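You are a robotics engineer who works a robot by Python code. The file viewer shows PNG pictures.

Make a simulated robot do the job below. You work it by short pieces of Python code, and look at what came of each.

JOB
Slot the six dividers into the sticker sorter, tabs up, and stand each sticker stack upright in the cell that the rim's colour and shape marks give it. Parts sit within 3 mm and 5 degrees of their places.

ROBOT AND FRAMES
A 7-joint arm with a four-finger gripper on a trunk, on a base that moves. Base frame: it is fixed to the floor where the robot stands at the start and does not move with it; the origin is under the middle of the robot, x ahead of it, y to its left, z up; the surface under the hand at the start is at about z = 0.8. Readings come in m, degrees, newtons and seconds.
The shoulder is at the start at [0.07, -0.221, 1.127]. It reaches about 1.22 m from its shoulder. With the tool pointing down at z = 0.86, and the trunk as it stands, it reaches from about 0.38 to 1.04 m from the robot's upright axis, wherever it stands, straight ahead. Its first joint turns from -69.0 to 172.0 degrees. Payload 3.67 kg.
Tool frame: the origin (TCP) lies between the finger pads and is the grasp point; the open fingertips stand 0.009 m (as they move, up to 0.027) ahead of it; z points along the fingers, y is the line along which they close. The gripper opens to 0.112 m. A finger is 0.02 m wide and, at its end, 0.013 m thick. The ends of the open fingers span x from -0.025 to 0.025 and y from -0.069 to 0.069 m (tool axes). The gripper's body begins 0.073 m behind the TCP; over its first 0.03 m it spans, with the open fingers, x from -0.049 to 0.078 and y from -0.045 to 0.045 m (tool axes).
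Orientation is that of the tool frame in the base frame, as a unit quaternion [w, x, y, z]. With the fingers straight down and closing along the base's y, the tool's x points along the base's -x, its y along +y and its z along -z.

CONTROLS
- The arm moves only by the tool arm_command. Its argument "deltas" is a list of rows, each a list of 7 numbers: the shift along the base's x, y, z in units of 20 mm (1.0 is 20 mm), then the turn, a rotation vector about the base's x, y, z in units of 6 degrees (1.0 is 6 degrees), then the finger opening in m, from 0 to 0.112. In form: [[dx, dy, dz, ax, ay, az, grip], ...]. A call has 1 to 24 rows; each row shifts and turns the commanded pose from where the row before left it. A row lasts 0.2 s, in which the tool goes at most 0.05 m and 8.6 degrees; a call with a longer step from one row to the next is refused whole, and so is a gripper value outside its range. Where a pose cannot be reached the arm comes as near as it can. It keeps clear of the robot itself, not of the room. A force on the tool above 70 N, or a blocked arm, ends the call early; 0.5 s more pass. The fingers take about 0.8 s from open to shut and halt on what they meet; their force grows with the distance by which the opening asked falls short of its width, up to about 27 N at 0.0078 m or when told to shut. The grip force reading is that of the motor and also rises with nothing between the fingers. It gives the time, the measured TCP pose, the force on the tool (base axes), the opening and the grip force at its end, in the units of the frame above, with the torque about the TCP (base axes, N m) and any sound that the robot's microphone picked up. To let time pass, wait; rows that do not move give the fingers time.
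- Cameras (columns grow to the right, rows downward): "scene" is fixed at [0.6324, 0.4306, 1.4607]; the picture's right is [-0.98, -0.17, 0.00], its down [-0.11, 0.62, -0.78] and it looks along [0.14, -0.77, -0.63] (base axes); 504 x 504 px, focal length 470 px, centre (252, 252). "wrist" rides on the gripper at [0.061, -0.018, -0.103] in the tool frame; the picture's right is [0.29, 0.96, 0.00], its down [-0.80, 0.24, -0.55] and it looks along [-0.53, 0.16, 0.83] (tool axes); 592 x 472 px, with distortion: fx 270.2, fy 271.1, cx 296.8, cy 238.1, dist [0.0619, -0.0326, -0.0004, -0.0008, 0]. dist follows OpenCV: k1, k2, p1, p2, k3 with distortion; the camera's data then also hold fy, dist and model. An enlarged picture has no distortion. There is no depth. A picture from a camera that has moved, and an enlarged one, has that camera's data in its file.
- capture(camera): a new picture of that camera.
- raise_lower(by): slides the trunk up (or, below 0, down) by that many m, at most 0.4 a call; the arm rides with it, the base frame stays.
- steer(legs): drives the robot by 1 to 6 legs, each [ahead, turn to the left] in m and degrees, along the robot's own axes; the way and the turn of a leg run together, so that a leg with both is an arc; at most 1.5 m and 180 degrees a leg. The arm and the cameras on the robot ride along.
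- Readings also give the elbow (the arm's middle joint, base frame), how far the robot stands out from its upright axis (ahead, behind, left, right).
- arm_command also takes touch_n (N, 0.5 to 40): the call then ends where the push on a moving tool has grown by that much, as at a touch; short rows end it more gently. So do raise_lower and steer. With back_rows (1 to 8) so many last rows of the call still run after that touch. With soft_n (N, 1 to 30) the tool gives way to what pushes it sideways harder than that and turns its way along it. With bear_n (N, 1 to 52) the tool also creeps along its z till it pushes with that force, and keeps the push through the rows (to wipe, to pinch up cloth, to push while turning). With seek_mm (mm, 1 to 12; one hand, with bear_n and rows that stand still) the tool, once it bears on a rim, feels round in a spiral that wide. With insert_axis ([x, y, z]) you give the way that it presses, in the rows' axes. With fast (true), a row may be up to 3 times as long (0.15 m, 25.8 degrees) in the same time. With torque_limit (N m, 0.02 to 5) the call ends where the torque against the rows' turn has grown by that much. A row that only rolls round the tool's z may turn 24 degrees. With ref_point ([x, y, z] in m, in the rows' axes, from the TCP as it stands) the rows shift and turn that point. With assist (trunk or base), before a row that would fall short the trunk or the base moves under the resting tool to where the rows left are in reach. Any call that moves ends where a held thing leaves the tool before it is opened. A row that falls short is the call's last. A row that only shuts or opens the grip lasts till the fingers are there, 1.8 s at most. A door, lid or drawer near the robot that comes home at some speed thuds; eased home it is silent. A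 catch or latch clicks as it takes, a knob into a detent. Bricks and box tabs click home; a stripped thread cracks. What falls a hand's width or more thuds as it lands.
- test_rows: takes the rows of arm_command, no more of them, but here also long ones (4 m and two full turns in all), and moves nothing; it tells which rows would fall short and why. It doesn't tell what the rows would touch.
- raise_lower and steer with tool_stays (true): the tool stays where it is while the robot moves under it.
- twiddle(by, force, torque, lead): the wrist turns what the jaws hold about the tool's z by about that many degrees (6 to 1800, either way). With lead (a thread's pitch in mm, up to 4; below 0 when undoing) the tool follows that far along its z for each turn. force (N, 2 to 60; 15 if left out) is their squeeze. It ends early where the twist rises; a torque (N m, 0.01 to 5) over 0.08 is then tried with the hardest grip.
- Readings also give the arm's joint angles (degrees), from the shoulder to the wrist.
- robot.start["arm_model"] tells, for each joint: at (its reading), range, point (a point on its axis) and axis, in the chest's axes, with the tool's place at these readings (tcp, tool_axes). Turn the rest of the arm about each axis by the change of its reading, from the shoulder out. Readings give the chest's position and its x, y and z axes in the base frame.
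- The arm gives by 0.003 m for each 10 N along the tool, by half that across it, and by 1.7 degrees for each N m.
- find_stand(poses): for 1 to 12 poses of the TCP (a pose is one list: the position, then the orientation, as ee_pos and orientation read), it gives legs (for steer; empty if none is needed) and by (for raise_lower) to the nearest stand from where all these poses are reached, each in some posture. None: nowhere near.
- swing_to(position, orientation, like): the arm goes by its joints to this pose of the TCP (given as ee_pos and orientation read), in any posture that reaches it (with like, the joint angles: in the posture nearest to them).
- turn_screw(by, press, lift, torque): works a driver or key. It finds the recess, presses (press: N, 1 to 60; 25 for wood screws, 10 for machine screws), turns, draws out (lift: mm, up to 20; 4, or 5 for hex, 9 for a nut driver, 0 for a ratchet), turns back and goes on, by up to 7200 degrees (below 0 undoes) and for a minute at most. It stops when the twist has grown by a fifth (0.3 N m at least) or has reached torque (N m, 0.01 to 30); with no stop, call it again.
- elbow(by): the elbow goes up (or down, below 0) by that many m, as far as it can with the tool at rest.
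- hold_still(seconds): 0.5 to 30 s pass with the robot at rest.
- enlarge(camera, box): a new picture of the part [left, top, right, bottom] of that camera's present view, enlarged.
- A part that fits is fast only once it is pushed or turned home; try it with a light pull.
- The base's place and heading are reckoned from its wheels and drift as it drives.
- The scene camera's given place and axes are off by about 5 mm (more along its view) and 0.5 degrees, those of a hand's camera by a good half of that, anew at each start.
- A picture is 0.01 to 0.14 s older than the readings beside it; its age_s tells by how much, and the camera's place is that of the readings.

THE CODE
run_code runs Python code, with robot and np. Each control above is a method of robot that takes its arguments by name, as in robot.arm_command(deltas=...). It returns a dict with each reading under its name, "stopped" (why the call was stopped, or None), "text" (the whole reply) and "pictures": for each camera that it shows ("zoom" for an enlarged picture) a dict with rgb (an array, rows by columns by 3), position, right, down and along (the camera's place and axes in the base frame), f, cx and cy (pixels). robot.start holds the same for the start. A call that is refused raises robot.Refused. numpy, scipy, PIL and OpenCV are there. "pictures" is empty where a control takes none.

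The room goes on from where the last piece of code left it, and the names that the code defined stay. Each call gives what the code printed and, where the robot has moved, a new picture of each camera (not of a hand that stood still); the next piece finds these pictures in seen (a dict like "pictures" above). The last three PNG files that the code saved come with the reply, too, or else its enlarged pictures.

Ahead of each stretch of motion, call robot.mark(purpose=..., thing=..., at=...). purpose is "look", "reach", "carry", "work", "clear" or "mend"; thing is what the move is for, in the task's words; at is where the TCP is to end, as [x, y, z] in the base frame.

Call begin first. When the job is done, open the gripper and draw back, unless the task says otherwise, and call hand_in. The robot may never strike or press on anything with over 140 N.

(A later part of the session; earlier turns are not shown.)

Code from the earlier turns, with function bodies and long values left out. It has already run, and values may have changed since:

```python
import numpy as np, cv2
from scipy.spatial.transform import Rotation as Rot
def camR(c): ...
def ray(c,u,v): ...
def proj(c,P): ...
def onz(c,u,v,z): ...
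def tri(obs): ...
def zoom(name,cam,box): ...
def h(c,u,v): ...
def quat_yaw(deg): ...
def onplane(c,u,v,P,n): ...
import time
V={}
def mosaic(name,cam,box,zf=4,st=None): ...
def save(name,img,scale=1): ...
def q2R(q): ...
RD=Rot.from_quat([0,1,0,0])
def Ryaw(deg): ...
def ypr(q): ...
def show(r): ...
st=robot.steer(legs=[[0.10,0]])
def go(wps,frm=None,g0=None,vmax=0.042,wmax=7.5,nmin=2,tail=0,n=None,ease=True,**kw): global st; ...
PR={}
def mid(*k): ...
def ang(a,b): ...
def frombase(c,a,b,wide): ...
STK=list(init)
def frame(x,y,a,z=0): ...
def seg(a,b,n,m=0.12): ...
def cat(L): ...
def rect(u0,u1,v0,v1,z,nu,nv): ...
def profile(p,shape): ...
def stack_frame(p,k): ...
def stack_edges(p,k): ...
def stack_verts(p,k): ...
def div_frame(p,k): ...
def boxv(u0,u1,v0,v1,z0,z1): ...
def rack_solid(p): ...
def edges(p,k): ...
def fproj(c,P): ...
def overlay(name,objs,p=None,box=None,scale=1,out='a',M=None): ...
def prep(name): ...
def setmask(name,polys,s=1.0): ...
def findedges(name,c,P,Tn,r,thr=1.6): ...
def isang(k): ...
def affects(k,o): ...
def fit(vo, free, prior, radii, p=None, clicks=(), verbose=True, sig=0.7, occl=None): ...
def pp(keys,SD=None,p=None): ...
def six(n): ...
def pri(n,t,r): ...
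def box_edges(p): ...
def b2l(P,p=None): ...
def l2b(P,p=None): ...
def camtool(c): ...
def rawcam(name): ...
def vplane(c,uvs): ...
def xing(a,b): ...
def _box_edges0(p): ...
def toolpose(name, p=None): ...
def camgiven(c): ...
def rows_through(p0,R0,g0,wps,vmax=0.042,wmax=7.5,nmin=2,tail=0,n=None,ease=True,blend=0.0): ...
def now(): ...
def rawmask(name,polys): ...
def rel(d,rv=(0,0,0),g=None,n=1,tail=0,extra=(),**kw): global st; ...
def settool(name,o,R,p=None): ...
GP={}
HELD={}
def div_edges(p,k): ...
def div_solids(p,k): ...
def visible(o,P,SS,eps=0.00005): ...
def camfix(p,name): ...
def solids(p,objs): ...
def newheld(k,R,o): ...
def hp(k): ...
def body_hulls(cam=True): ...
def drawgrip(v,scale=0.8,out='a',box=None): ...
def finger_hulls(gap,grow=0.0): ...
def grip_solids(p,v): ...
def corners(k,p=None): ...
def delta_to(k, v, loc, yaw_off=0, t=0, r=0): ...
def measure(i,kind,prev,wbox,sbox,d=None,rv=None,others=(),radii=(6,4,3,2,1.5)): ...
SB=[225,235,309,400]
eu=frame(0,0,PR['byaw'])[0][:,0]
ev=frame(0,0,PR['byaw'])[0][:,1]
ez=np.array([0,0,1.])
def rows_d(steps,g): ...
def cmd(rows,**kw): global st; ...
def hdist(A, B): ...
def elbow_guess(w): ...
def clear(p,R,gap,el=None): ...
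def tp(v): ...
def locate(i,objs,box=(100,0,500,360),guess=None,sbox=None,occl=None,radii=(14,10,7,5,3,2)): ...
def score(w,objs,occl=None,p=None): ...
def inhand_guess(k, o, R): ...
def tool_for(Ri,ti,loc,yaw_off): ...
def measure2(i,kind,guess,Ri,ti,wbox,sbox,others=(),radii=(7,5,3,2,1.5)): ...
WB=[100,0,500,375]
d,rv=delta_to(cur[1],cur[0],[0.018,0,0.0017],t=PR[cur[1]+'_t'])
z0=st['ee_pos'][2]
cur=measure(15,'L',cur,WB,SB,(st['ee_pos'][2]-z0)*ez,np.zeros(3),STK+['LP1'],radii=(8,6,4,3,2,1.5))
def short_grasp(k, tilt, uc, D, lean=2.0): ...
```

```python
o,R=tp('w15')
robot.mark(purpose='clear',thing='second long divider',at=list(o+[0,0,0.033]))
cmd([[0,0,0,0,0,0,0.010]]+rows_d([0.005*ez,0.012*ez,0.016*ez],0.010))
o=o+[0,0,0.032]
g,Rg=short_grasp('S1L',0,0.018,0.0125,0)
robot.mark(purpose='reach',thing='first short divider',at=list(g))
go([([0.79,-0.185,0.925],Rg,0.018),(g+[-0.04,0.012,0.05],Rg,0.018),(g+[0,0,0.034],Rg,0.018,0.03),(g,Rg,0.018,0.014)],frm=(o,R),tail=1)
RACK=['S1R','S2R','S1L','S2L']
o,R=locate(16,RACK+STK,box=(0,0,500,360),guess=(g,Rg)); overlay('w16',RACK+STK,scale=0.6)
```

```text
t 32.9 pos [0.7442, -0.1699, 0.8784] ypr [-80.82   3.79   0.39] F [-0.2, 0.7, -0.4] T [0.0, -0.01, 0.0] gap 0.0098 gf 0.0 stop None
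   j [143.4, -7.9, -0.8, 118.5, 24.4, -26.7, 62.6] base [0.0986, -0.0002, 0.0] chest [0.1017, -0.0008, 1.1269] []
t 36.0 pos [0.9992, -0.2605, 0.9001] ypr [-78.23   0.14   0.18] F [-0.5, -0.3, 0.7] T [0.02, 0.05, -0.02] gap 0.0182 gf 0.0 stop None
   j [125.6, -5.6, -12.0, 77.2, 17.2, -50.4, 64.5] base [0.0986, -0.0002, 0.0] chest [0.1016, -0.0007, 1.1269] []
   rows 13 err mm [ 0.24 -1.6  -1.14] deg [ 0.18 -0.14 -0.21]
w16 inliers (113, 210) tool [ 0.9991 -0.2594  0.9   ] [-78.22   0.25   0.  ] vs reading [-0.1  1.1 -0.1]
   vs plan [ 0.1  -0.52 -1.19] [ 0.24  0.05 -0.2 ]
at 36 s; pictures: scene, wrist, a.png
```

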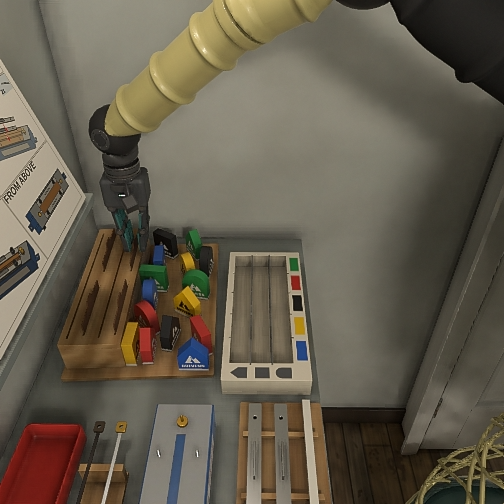

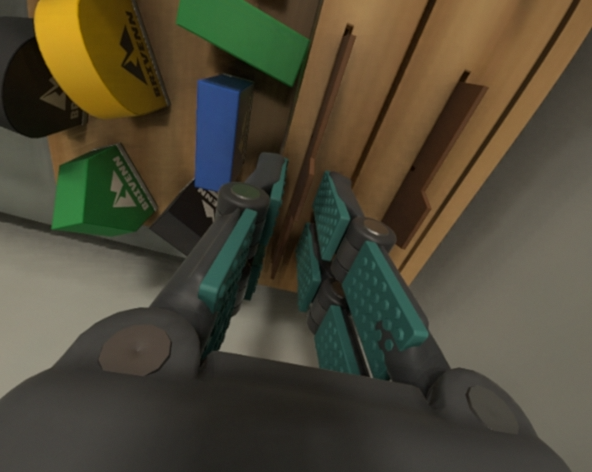

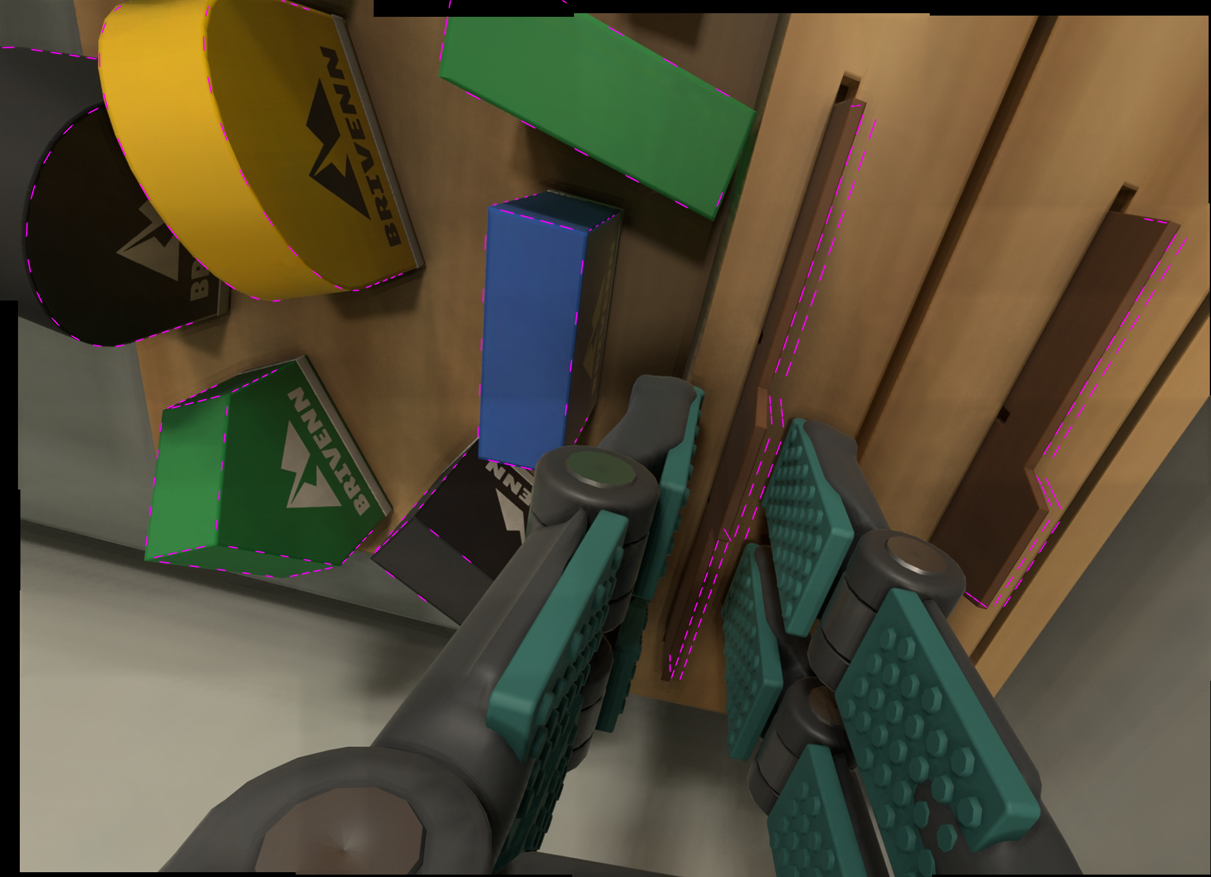

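```python
def inview(w,objs):
    c=camfix(PR,w);H,W=c['rgb'].shape[:2];out=[]
    for o in objs:
        P=edges(PR,o)[0]; z=(P-c['position'])@c['along']; uv=fproj(c,P)
        if ((z>0.02)&(uv[:,0]>-30)&(uv[:,0]<W+30)&(uv[:,1]>-30)&(uv[:,1]<H+30)).any(): out.append(o)
    return out
def relocate(w,objs,starts,occl=None,radii=(12,8,5,3,2),good=0.86):
    best=None; objs_=objs
    for o,R in starts:
        settool(w,o,R.as_matrix()); objs=inview(w,objs_)
        pr={k:(PR[k],0.15 if isang(k) else 0.002) for k in six(w)}
        fit({w:objs},six(w),pr,radii,verbose=False,occl={w:occl or objs},sig=1.5); s=score(w,objs,occl)
        if best is None or s[0]>best[0][0]: best=(s,{k:PR[k] for k in six(w)})
        if best[0][0]>good*best[0][1]: break
    PR.update(best[1]); return best[0]
def locate(i,objs,box=(100,0,500,360),guess=None,occl=None,radii=(12,8,5,3,2),new=True,zf=4):
    w='w%d'%i
    if new: mosaic(w,'wrist',list(box),zf,st); GP[w]=w
    o0,R0=camgiven(V[w]); starts=[(o0+[0,0,0.0006],R0)]
    if guess is not None: starts.append((guess[0],R0))
    starts+=[(o0+np.array(d)*0.0018+[0,0,0.0006],R0) for d in ((1,0,0),(-1,0,0),(0,1,0),(0,-1,0),(0,0,1),(0,0,-1),(1,0,1),(-1,0,1),(1,0,-1),(-1,0,-1))]
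    s=relocate(w,objs,starts,occl,radii); o,R=tp(w)
    print(w,'inliers',s,'tool',o,(R*RD.inv()).as_euler('ZYX',degrees=True).round(2),'vs reading',((o-V[w]['ee'])*1000).round(1))
    if guess is not None: print('   vs plan',((o-guess[0])*1000).round(2),np.degrees((R*guess[1].inv()).as_rotvec()).round(2))
    return o,R
t=time.time(); o,R=locate(16,RACK+STK,guess=(g,Rg),new=False); print(time.time()-t); overlay('w16',RACK+STK,scale=0.6)
```

```text
w16 inliers (116, 208) tool [ 0.999  -0.2594  0.9002] [-78.24   0.23   0.11] vs reading [-0.2  1.1  0.1]
   vs plan [-0.   -0.54 -1.06] [ 0.24 -0.06 -0.21]
5.220117568969727
at 36 s; pictures: a.png
```

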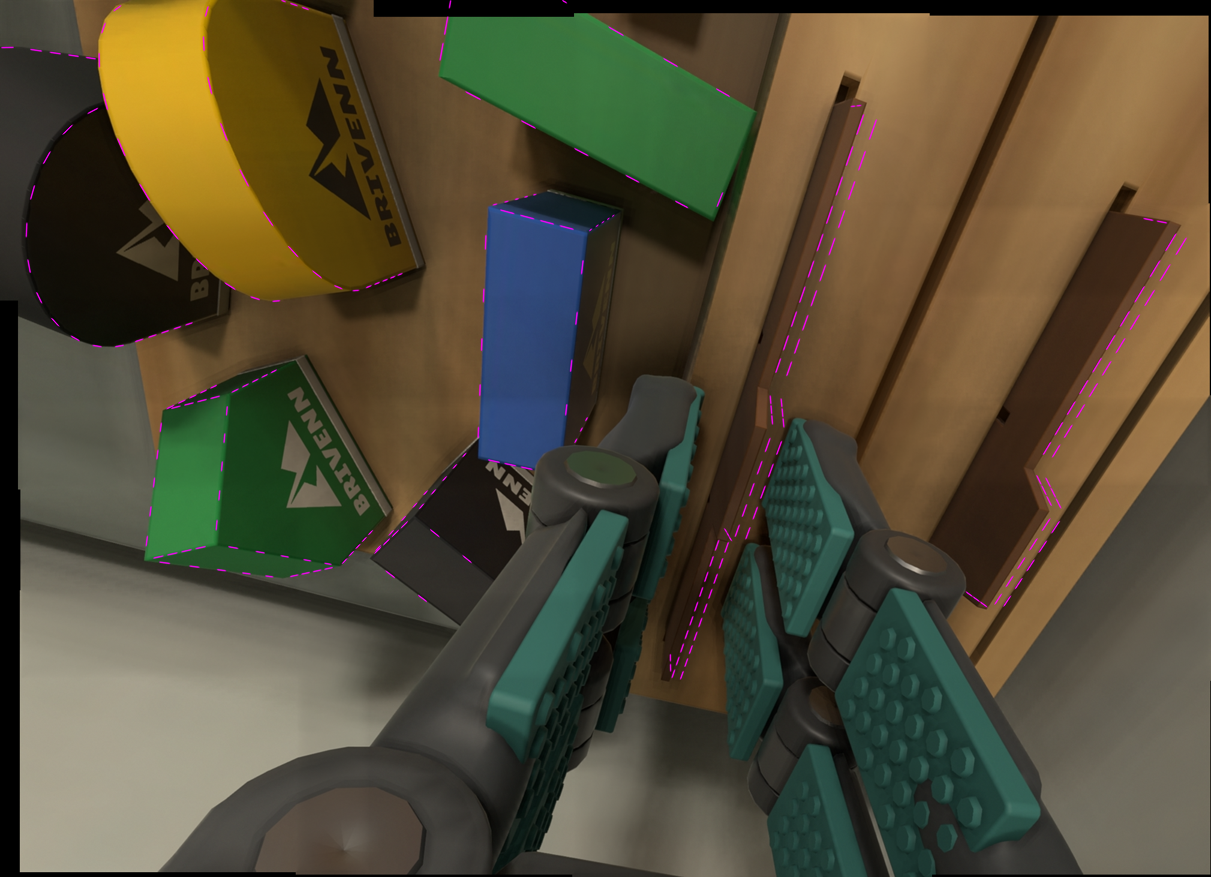

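```python
c=mosaic('s16','scene',[50,215,230,400],5,st); GP['s16']='w16'
a=V['s0'];M=np.array([[1,0,c['cx']-a['cx']],[0,1,c['cy']-a['cy']]]); a0=cv2.warpAffine(a['rgb'],M,c['rgb'].shape[1::-1])
g0=cv2.cvtColor(a0,cv2.COLOR_RGB2GRAY).astype(float);g1=cv2.cvtColor(c['rgb'],cv2.COLOR_RGB2GRAY).astype(float)
save('a',np.clip(np.dstack([g0,g1*g0.mean()/g1.mean(),g1*g0.mean()/g1.mean()])*1.6,0,255).astype(np.uint8),1.4)
old={k:PR[k] for k in PR}
fr=[k+s for k in RACK for s in ('_x','_y','_a','_t')]
for k in RACK: PR[k+'_x']-=0.0018
SD=fit({'w16':RACK+STK,'s16':RACK},fr+six('w16'),{},[8,6,4,3,2])
for k in RACK: print(k,[round((PR[k+s]-old[k+s])*(1000 if s in('_x','_y') else 1),2) for s in ('_x','_y','_a','_t')])
overlay('w16',RACK+STK,scale=0.6,out='b')
```

```text
w16 238 med 0.33 in1 0.88 | s16 231 med 0.19 in1 0.9 | 
S1R [np.float64(-2.4), np.float64(-0.74), np.float64(-0.06), np.float64(-4.59)]
S2R [np.float64(-2.88), np.float64(1.08), np.float64(0.02), np.float64(3.5)]
S1L [np.float64(-2.51), np.float64(-0.79), np.float64(-0.02), np.float64(4.58)]
S2L [np.float64(-2.64), np.float64(-0.49), np.float64(0.03), np.float64(-4.47)]
at 36 s; pictures: a.png, b.png
```

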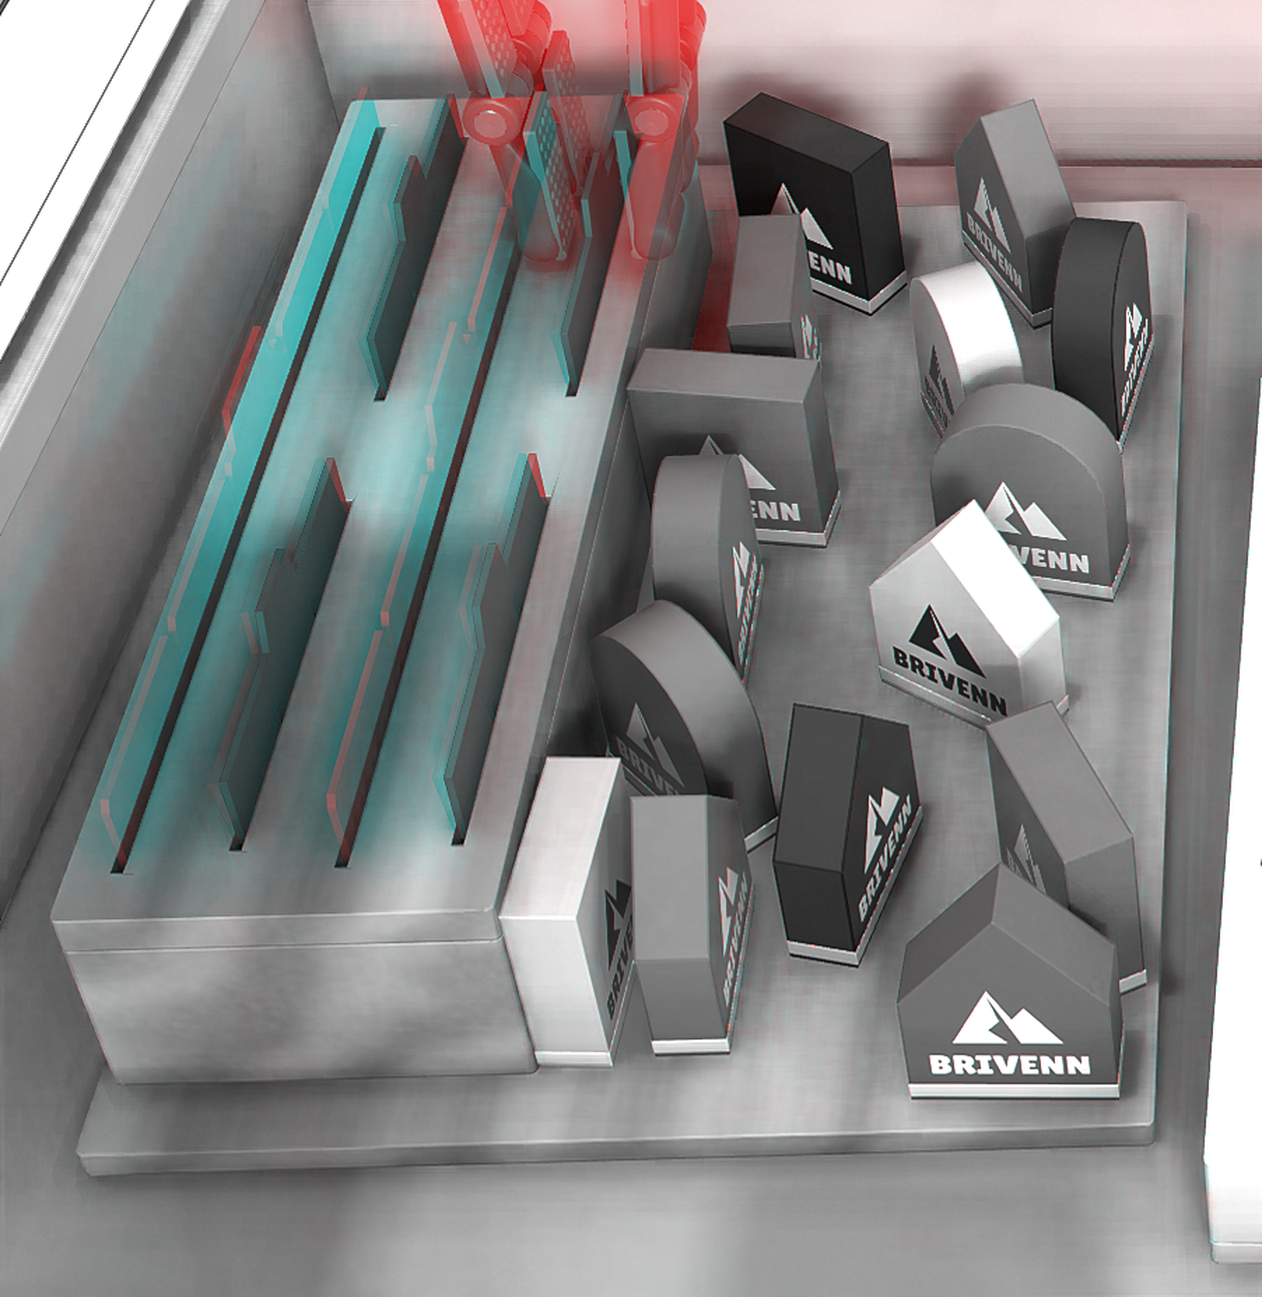

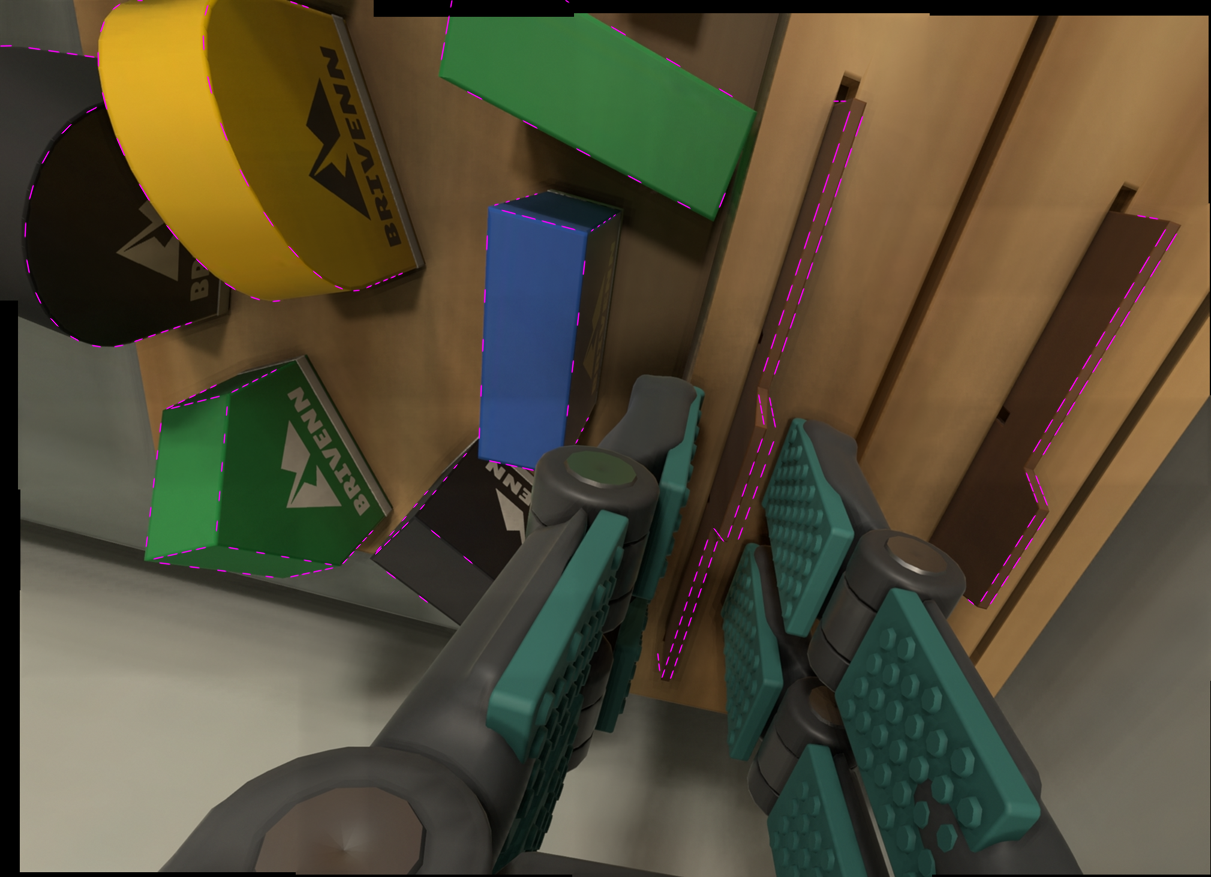

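```python
for k in RACK:
    for s in ('_x','_y','_a','_t'): PR[k+s]=old[k+s]
    Rd,od=div_frame(PR,k); piv=od+Rd@[0,0,-0.0255]; PR[k+'_x'],PR[k+'_y'],PR[k+'_t']=piv[0],piv[1],0.0
SD=fit({'w16':RACK+STK,'s16':RACK},fr+six('w16'),{},[4,3,2,2])
for k in RACK: print(k,[round(float(PR[k+s]-old[k+s])*(1000 if s in('_x','_y') else 1),2) for s in ('_x','_y','_a','_t')],PR[k+'_t'])
o,R=tp('w16'); g,Rg=short_grasp('S1L',0,0.018,0.0125,0); d=g-o; print('corr',d*1000)
assert np.linalg.norm(d)<0.003
cmd(rows_d([d],0.012)+[[0,0,0,0,0,0,0.0]]*2)
assert 0.001<st['finger_gap']<0.003
o=o+d
Ri,ti=inhand_guess('S1L',o,R); hov,Rg=tool_for(Ri,ti,[0,-0.028,0.004],90); print(hov,(Rg*RD.inv()).as_euler('ZYX',degrees=True),b2l(hov)*1000)
robot.mark(purpose='carry',thing='first short divider',at=list(hov-[0,0,0.032]))
Rm=Ryaw(-70)
go([(o+ez*0.016,R,0.0,0.009),(o+ez*0.04+[-0.008,0,0],R,0.0,0.022),(hov+[0.02,-0.003,0.05],Rg,0.0),(hov+[0,0,0.022],Rg,0.0,0.025),(hov,Rg,0.0,0.012)],frm=(o,R),tail=1,wmax=8)
PLACED=['LP1','LP2']
WBS=[100,0,500,375]
cur=measure2(17,'S',(hov,Rg),Ri,ti,WBS,[215,255,299,339],PLACED)
overlay('s17',['box','SH17']+PLACED,scale=2.4,out='b');overlay('w17',['box','SH17']+PLACED,scale=0.8)
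```

```text
w16 245 med 0.33 in1 0.87 | s16 244 med 0.12 in1 0.96 | 
S1R [-2.4, -0.74, -0.06, -4.59] 0.0638494026942893
S2R [-2.45, -0.63, -0.06, -3.66] 0.16440300162513685
S1L [-2.43, -0.76, 0.14, -4.96] -0.6278310270501022
S2L [-2.64, -0.5, 0.04, -4.49] -0.07932399147302328
corr [0.0451 0.2741 1.4061]
t 36.8 pos [0.9993, -0.2613, 0.9013] ypr [-78.23   0.14   0.18] F [-0.7, 0.6, 0.2] T [-0.02, 0.01, 0.03] gap 0.0019 gf 22.1 stop None
   j [125.7, -5.6, -12.0, 77.1, 17.1, -50.6, 64.4] base [0.0986, -0.0002, 0.0] chest [0.1015, -0.0007, 1.1269] []
[ 0.7492 -0.197   0.8835] [9.4767 0.0411 0.    ] [ 18.0003 -28.4     44.4416]
t 40.9 pos [0.7486, -0.1979, 0.8824] ypr [9.29 0.11 0.01] F [-0.4, 0.0, 0.0] T [-0.04, 0.02, -0.03] gap 0.0019 gf 22.6 stop None
   j [143.1, 3.2, 5.3, 117.9, -13.2, -26.1, 4.8] base [0.0986, -0.0002, 0.0] chest [0.1015, -0.0007, 1.1269] []
   rows 20 err mm [-0.57 -0.9  -1.15] deg [-0.    0.07 -0.19]
w17 inliers (287, 385) tool [ 0.7498 -0.1973  0.8832] [ 9.33  0.13 -0.04] vs reading [1.2 0.6 0.8]
   vs plan [ 0.62 -0.33 -0.3 ] [-0.06  0.08 -0.14]
w17 422 med 0.43 in1 0.83 | s17 490 med 0.34 in1 0.84 | 
in-hand change [0.7609 0.0976 0.159 ] [ 0.34 -0.03  0.03]
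SH17_x=731.17(0.03)  SH17_y=-199.88(0.04)  SH17_z=871.13(0.06)  SH17_a=99.30(0.05)  SH17_t=0.39(0.06)  SH17_r=0.03(0.07)
[[ 55.72 -28.63   3.55]
 [-56.22 -28.29   3.61]
 [ 55.74 -28.44  31.99]
 [-56.2  -28.1   32.05]]
at 41 s; pictures: scene, wrist, b.png, a.png
```

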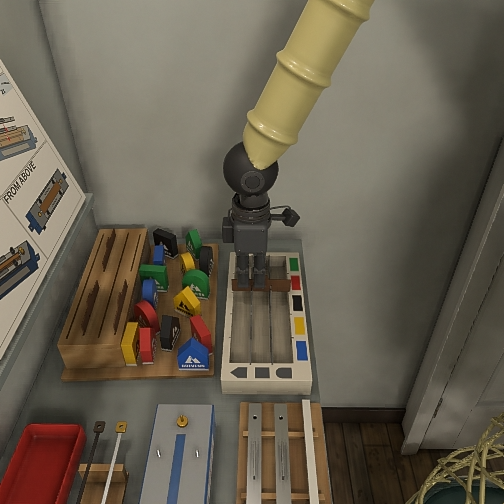

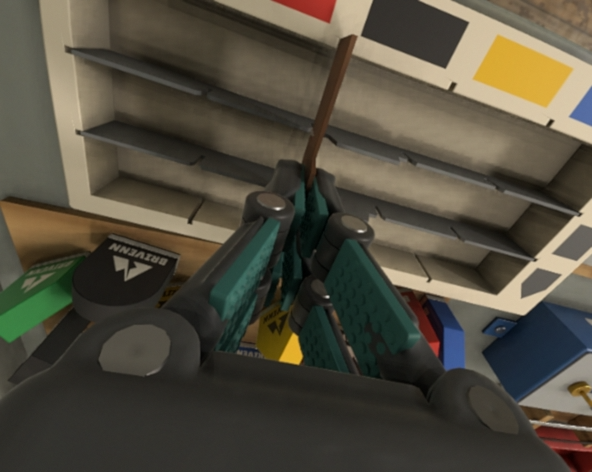

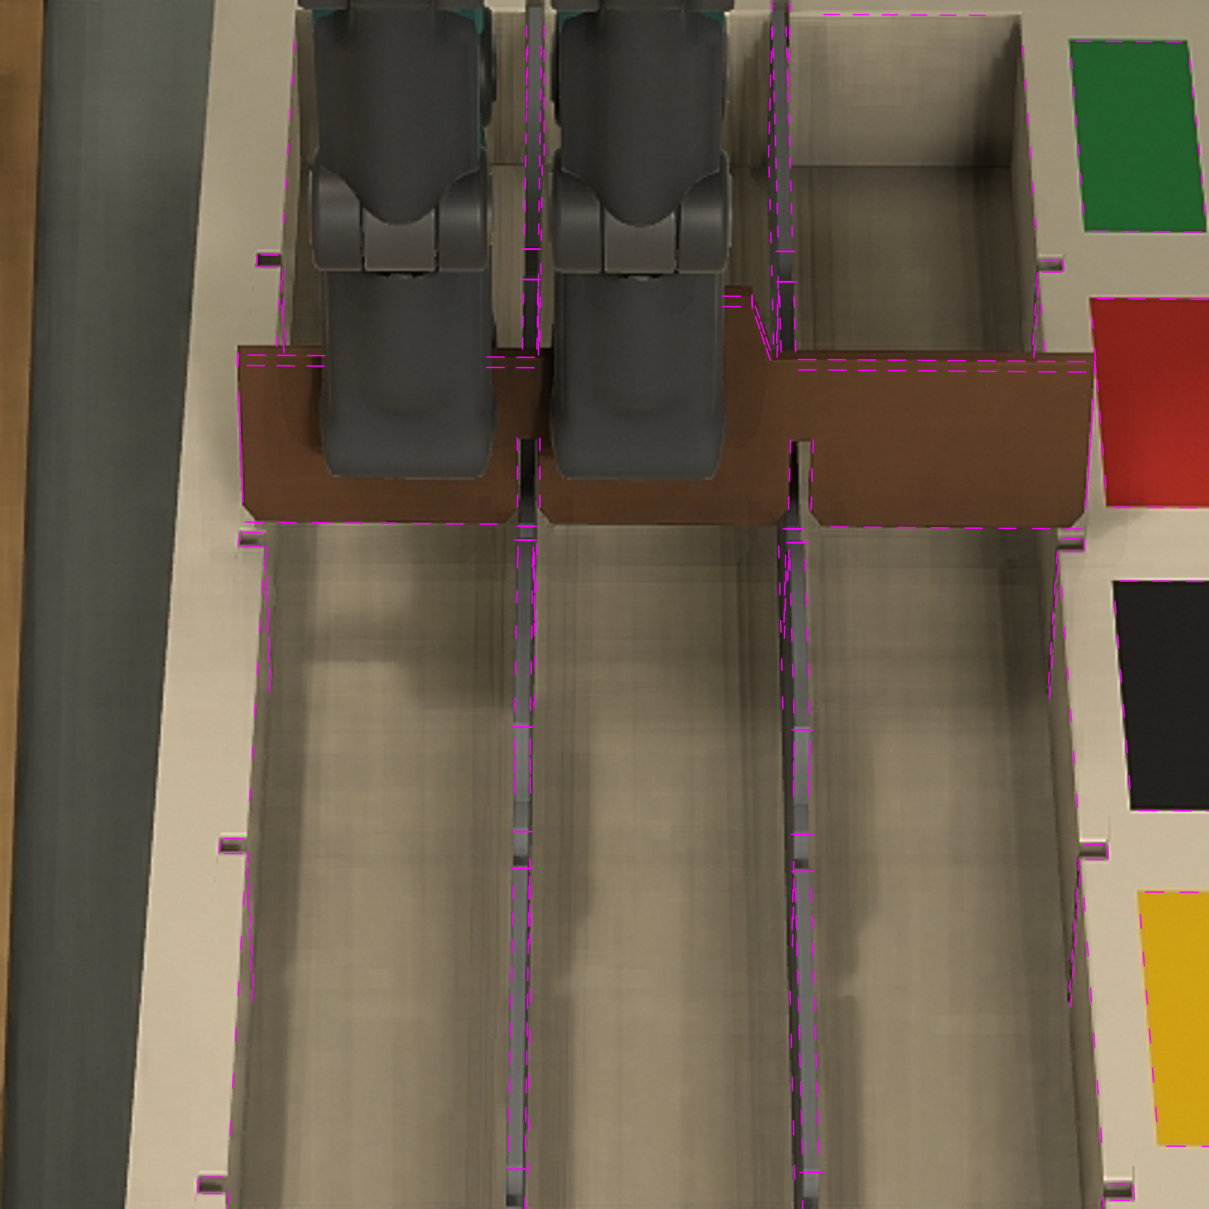

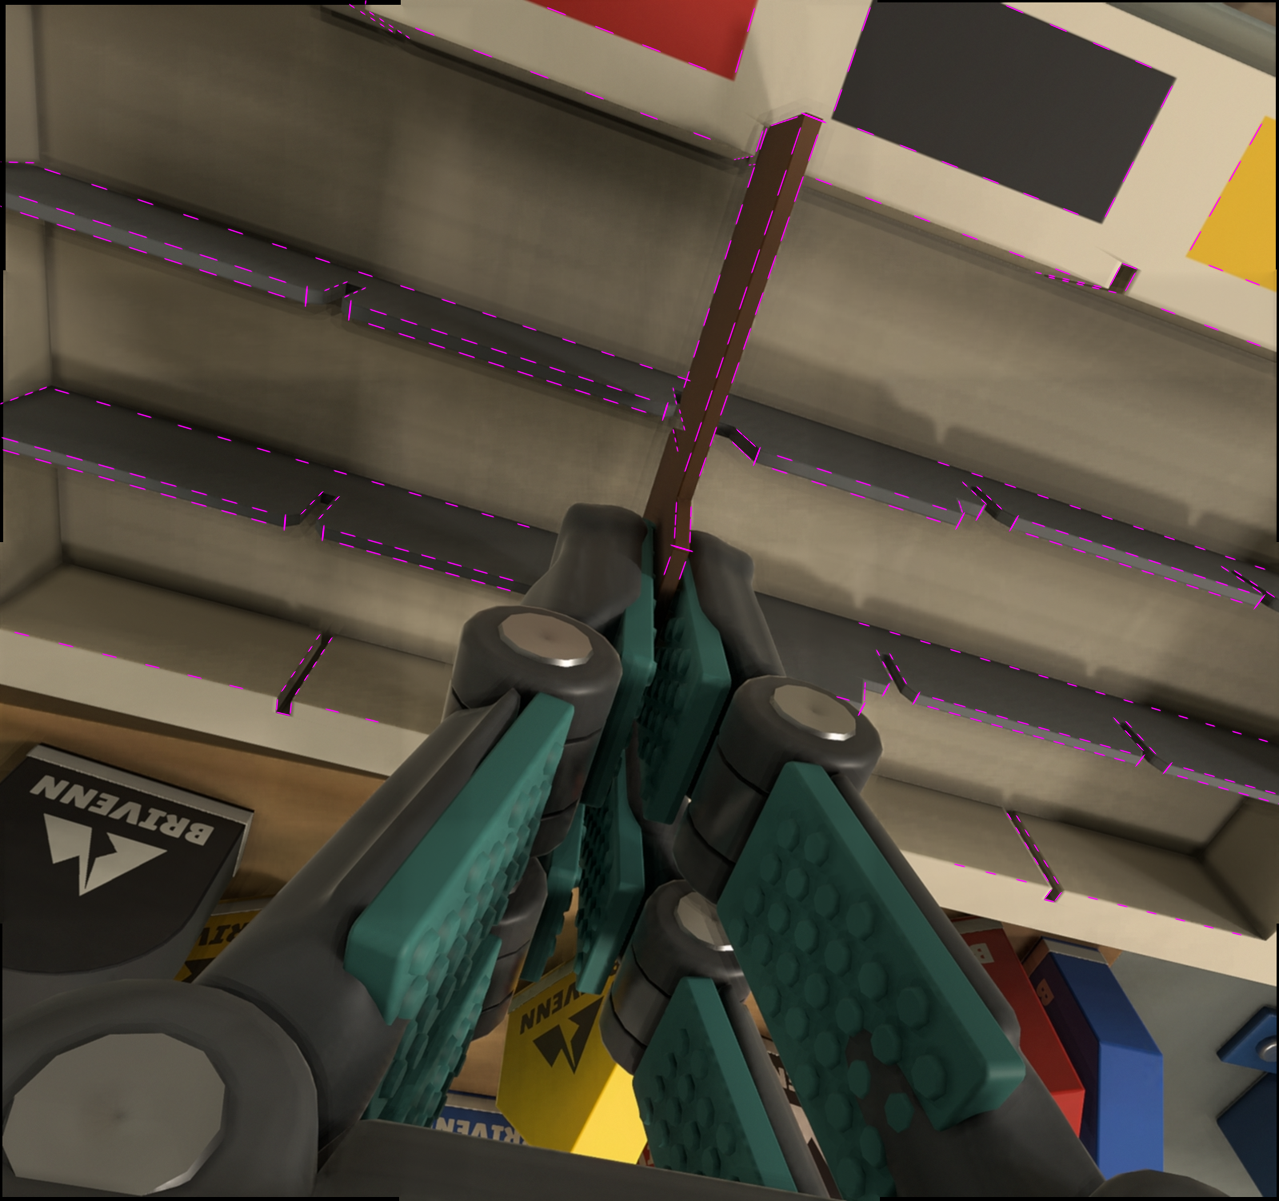

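```python
def div_edges(p,k):
    L=[];t=p['dth']/2;lg=k[0]=='L';hl=(p['LL'] if lg else p['LS'])/2;tb=p['tabL'] if lg else p['tabS'];sl=p['tabsl'];H=p['dH'];c=p['dc'];w=p['nw']/2
    full=k in HELD
    for s in (-t,t):
        L.append(seg((s,-tb,p['dtab']),(s,tb,p['dtab']),5))
        for e in (-1,1):
            L.append(seg((s,e*tb,p['dtab']),(s,e*(tb+sl),0),3,0.25))
            L.append(seg((s,e*hl,-0.003),(s,e*hl,-H+0.003 if full else -0.017),8 if full else 4))
            if lg: L+=[seg((s,e*0.033,0),(s,e*0.079,0),10,0.05),seg((s,e*0.089,0),(s,e*0.138,0),10,0.05)]
            else: L.append(seg((s,e*0.016,0),(s,e*hl,0),10,0.06))
            if full:
                L.append(seg((s,e*0.022,-H),(s,e*(hl-0.003),-H),16 if lg else 8,0.04))
                if lg:
                    for yc in (0.028,0.084):
                        for q in (-1,1): L.append(seg((s,e*yc+q*w,-0.004),(s,e*yc+q*w,-p['nd']),3))
                else:
                    L.append(seg((s,0,-H),(s,e*0.014,-H),4))
                    for q in (-1,1): L.append(seg((s,e*0.018+q*w,-H+0.004),(s,e*0.018+q*w,-H+p['nd']),3))
    if full:
        for e in (-1,1):
            L+=[seg((-t,e*tb,p['dtab']),(t,e*tb,p['dtab']),2,0.4)]
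            if lg:
                for yc in (0.028,0.084):
                    for q in (-1,1): L.append(seg((-t,e*yc+q*(w+c),0),(t,e*yc+q*(w+c),0),2,0.4))
            else: L.append(seg((-t,e*hl,0),(t,e*hl,0),3,0.4))
    P,Tn=cat(L);R,t=div_frame(p,k); return P@R.T+t,Tn@R.T
PR.update(dH=0.030,nd=0.015); PR['SH17_z']+=0.0014
PLP=[k+s for k in PLACED for s in ('_x','_y','_z','_a','_t','_r')]
vo={'w17':['box','SH17']+PLACED,'s17':['box','SH17']+PLACED}
SD=fit(vo,six('w17')+hp('SH17')+PLP+['dH'],pri('w17',0.003,0.3),[4,3,2,1.5,1.5]); pp(hp('SH17')+['dH'],SD); print(corners('SH17').round(2)); print(corners('LP1').round(2)); print(corners('LP2').round(2))
o,R=toolpose('w17');Rd,od=div_frame(PR,'SH17'); print('in hand',(od-o)@R*1000,ti*1000,np.degrees(Rot.from_matrix(R.T@Rd@Ri.T).as_rotvec()).round(2))
overlay('s17',['box','SH17']+PLACED,box=(80,100,480,260),scale=3.6,out='b');overlay('w17',['box','SH17']+PLACED,box=(750,80,1150,760),scale=1.8)
```

```text
w17 432 med 0.23 in1 0.9 | s17 514 med 0.25 in1 0.9 | 
SH17_x=731.17(0.03)  SH17_y=-199.90(0.04)  SH17_z=872.85(0.06)  SH17_a=99.43(0.05)  SH17_t=0.22(0.06)  SH17_r=-0.08(0.07)  dH=30.11(0.07)
[[ 55.78 -28.46   3.72]
 [-56.16 -28.36   3.56]
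 [ 55.74 -28.34  33.83]
 [-56.21 -28.25  33.67]]
[[ -17.68 -141.5   -29.98]
 [ -17.63  142.33  -29.68]
 [ -17.68 -141.53    0.13]
 [ -17.64  142.3     0.42]]
[[  17.88 -141.85  -30.1 ]
 [  18.33  141.98  -29.63]
 [  17.85 -141.9     0.  ]
 [  18.29  141.93    0.48]]
in hand [18.8063  0.5279 10.4288] [17.9917  0.4    12.0148] [ 0.23 -0.23 -0.1 ]
at 41 s; pictures: b.png, a.png
```

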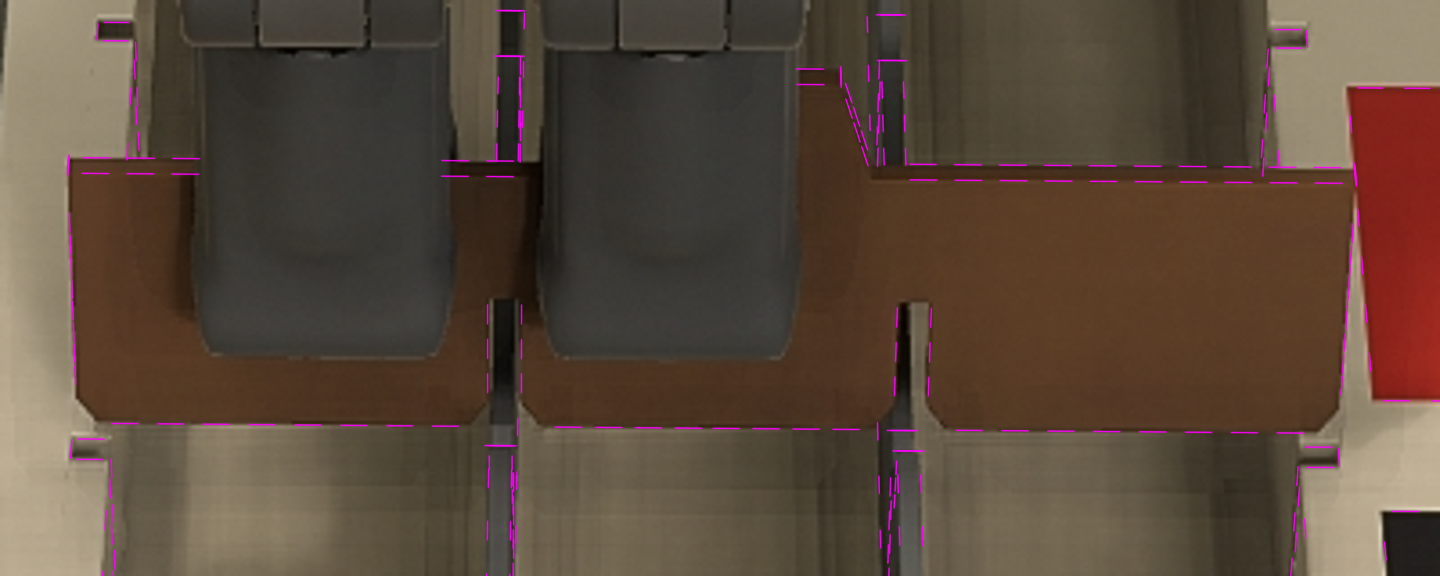

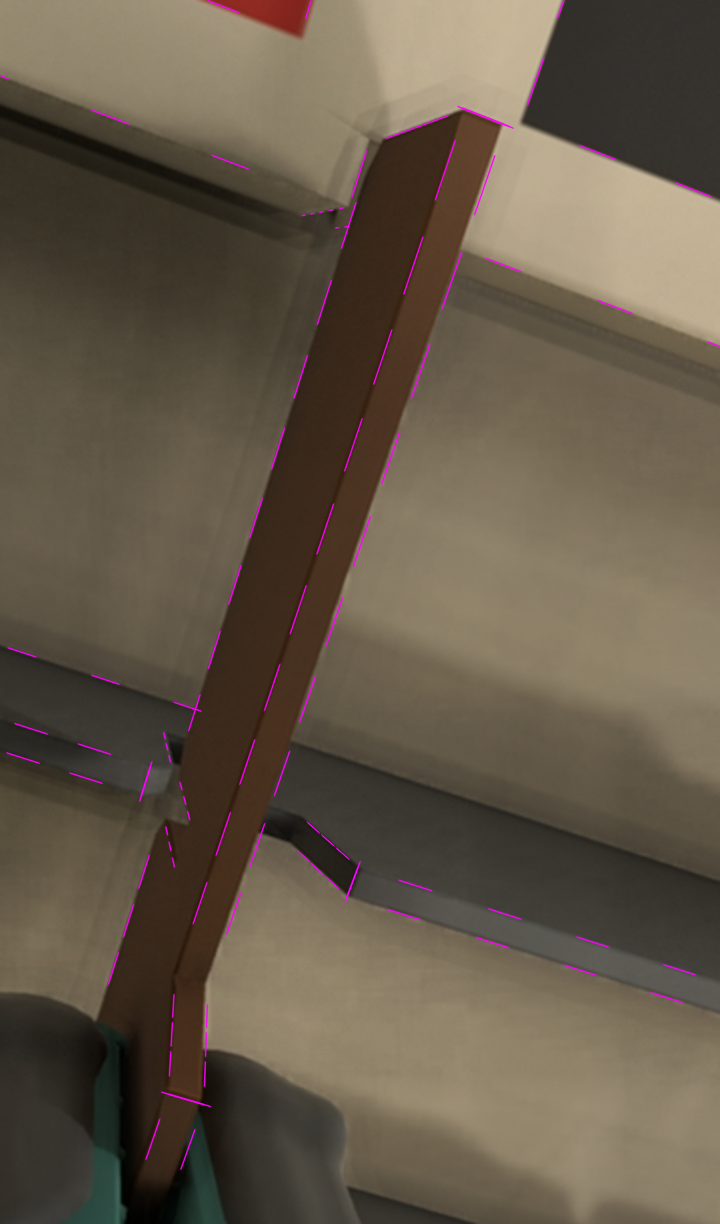

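```python
PR['dH']=0.030
def measure(i,kind,prev,wbox,sbox,d,rv,others=(),radii=(5,4,3,2,1.5)):
    w,s,k='w%d'%i,'s%d'%i,kind+'H%d'%i; pw,pk=prev
    mosaic(w,'wrist',wbox,4,st); GP[w]=w; vo={w:['box',k]+list(others)}
    if sbox is not None: mosaic(s,'scene',sbox,6,st); GP[s]=w; vo[s]=['box',k]+[o for o in others if o not in STK]
    o0,R0=toolpose(pw); Rd,od=div_frame(PR,pk); Rin=R0.T@Rd; tin=(od-o0)@R0
    R1=Rot.from_rotvec(np.radians(rv))*Rot.from_matrix(R0)
    sc=relocate(w,['box']+list(others),[(o0+d+np.array(q)*0.001,R1) for q in ((0,0,0),(1,0,0),(-1,0,0),(0,1,0),(0,-1,0),(0,0,1),(0,0,-1))],radii=(9,6,4,3,2),good=0.82)
    o,R=toolpose(w); newheld(k,R@Rin,o+R@tin)
    pr=pri(w,0.003,0.3); pr.update({q:(PR[q],0.15 if isang(q) else 0.0005) for q in hp(k)})
    SD=fit(vo,six(w)+hp(k),pr,radii); o,R=toolpose(w); Rd2,od2=div_frame(PR,k)
    print(sc,'moved (u,v,z)',b2l(o)*1000-b2l(o0)*1000,np.degrees(Rot.from_matrix(R@R0.T).as_rotvec()).round(3),'asked',np.array([eu,ev,ez])@d*1000)
    print('in-hand change',((od2-o)@R-tin)*1000,np.degrees(Rot.from_matrix(R.T@Rd2@Rin.T).as_rotvec()).round(2),'y',((od2-o)@R)[1]*1000); print(corners(k).round(2))
    return w,k
d=0.0002*eu+0.0004*ev-0.0024*ez; rv=np.zeros(3)
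rel(d,rv,n=1,tail=2)
SBS=[215,255,299,339]
cur=measure(18,'S',cur,WBS,SBS,d,rv,PLACED)
overlay('s18',['box','SH18']+PLACED,box=(80,100,480,260),scale=3.6,out='b')
```

```text
t 41.6 pos [0.75, -0.1979, 0.8813] ypr [9.29 0.11 0.01] F [-0.2, -0.2, 1.1] T [-0.03, -0.01, 0.02] gap 0.0019 gf 22.8 stop None
   j [142.9, 3.2, 5.2, 117.9, -13.2, -25.9, 4.8] base [0.0986, -0.0002, 0.0] chest [0.1014, -0.0007, 1.1269] []
w18 421 med 0.27 in1 0.86 | s18 514 med 0.27 in1 0.91 | 
(317, 376) moved (u,v,z) [ 0.0803 -0.1615 -2.9705] [ 0.01  -0.053 -0.025] asked [ 0.2  0.4 -2.4]
in-hand change [0.0448 0.0306 0.4223] [-0.04 -0.04 -0.01] y 0.5584537979525955
[[ 55.88 -28.57   0.51]
 [-56.07 -28.45   0.16]
 [ 55.78 -28.48  30.51]
 [-56.16 -28.36  30.16]]
at 42 s; pictures: scene, wrist, b.png
```

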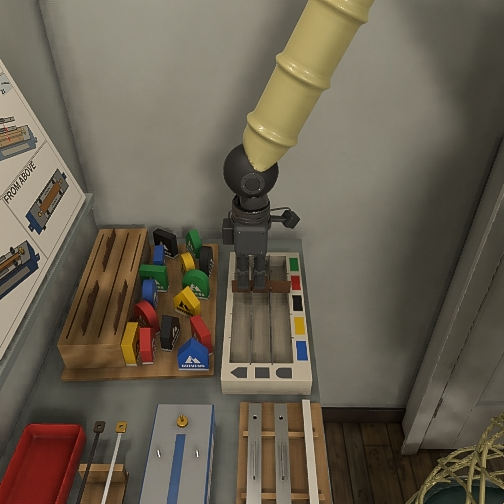

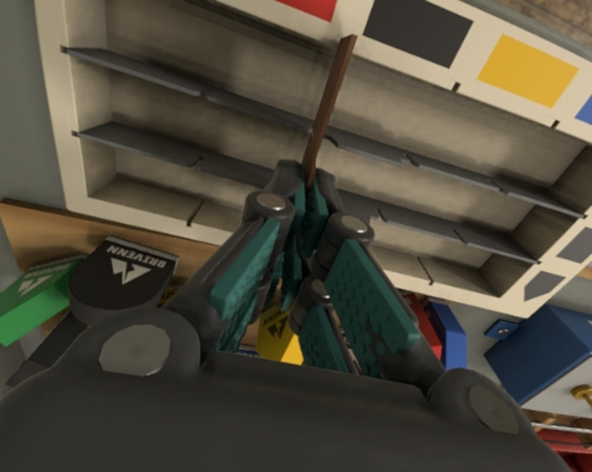

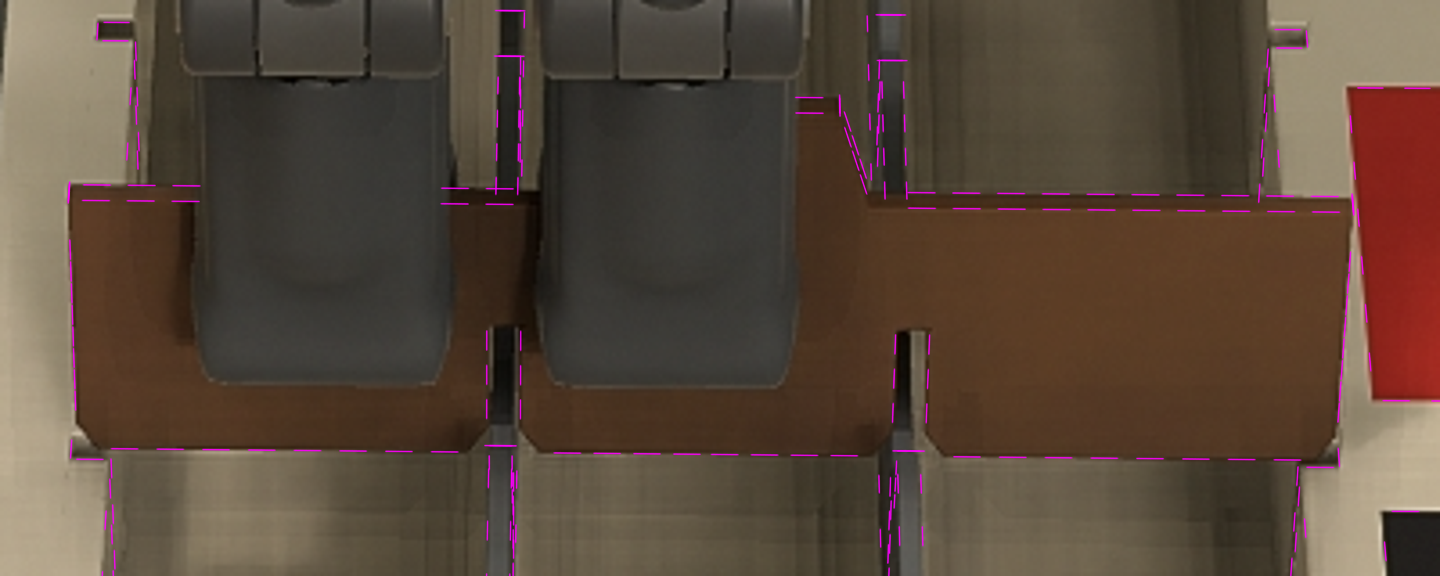

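```python
d=0.00055*ev+0.0001*eu; rv=np.zeros(3)
rel(d,rv,n=1,tail=1)
cur=measure(19,'S',cur,WBS,SBS,d,rv,PLACED)
overlay('w19',['box','SH19']+PLACED,box=(850,80,1150,400),scale=3)
```

```text
t 42.1 pos [0.7491, -0.1978, 0.881] ypr [9.29 0.11 0.01] F [1.3, 0.7, 0.4] T [-0.03, 0.01, 0.0] gap 0.0019 gf 22.6 stop None
   j [142.9, 3.1, 5.2, 117.9, -13.2, -25.9, 4.8] base [0.0986, -0.0002, 0.0] chest [0.1015, -0.0006, 1.1269] []
w19 418 med 0.26 in1 0.9 | s19 513 med 0.27 in1 0.9 | 
(325, 374) moved (u,v,z) [ 0.1373  0.6909 -0.2228] [-0.016 -0.016  0.003] asked [0.1  0.55 0.  ]
in-hand change [ 0.0029 -0.0975  0.0286] [-0.17 -0.04  0.  ] y 0.4609512645007276
[[ 56.04 -27.91   0.31]
 [-55.9  -27.78  -0.15]
 [ 55.92 -27.89  30.31]
 [-56.03 -27.77  29.85]]
at 42 s; pictures: scene, wrist, a.png
```

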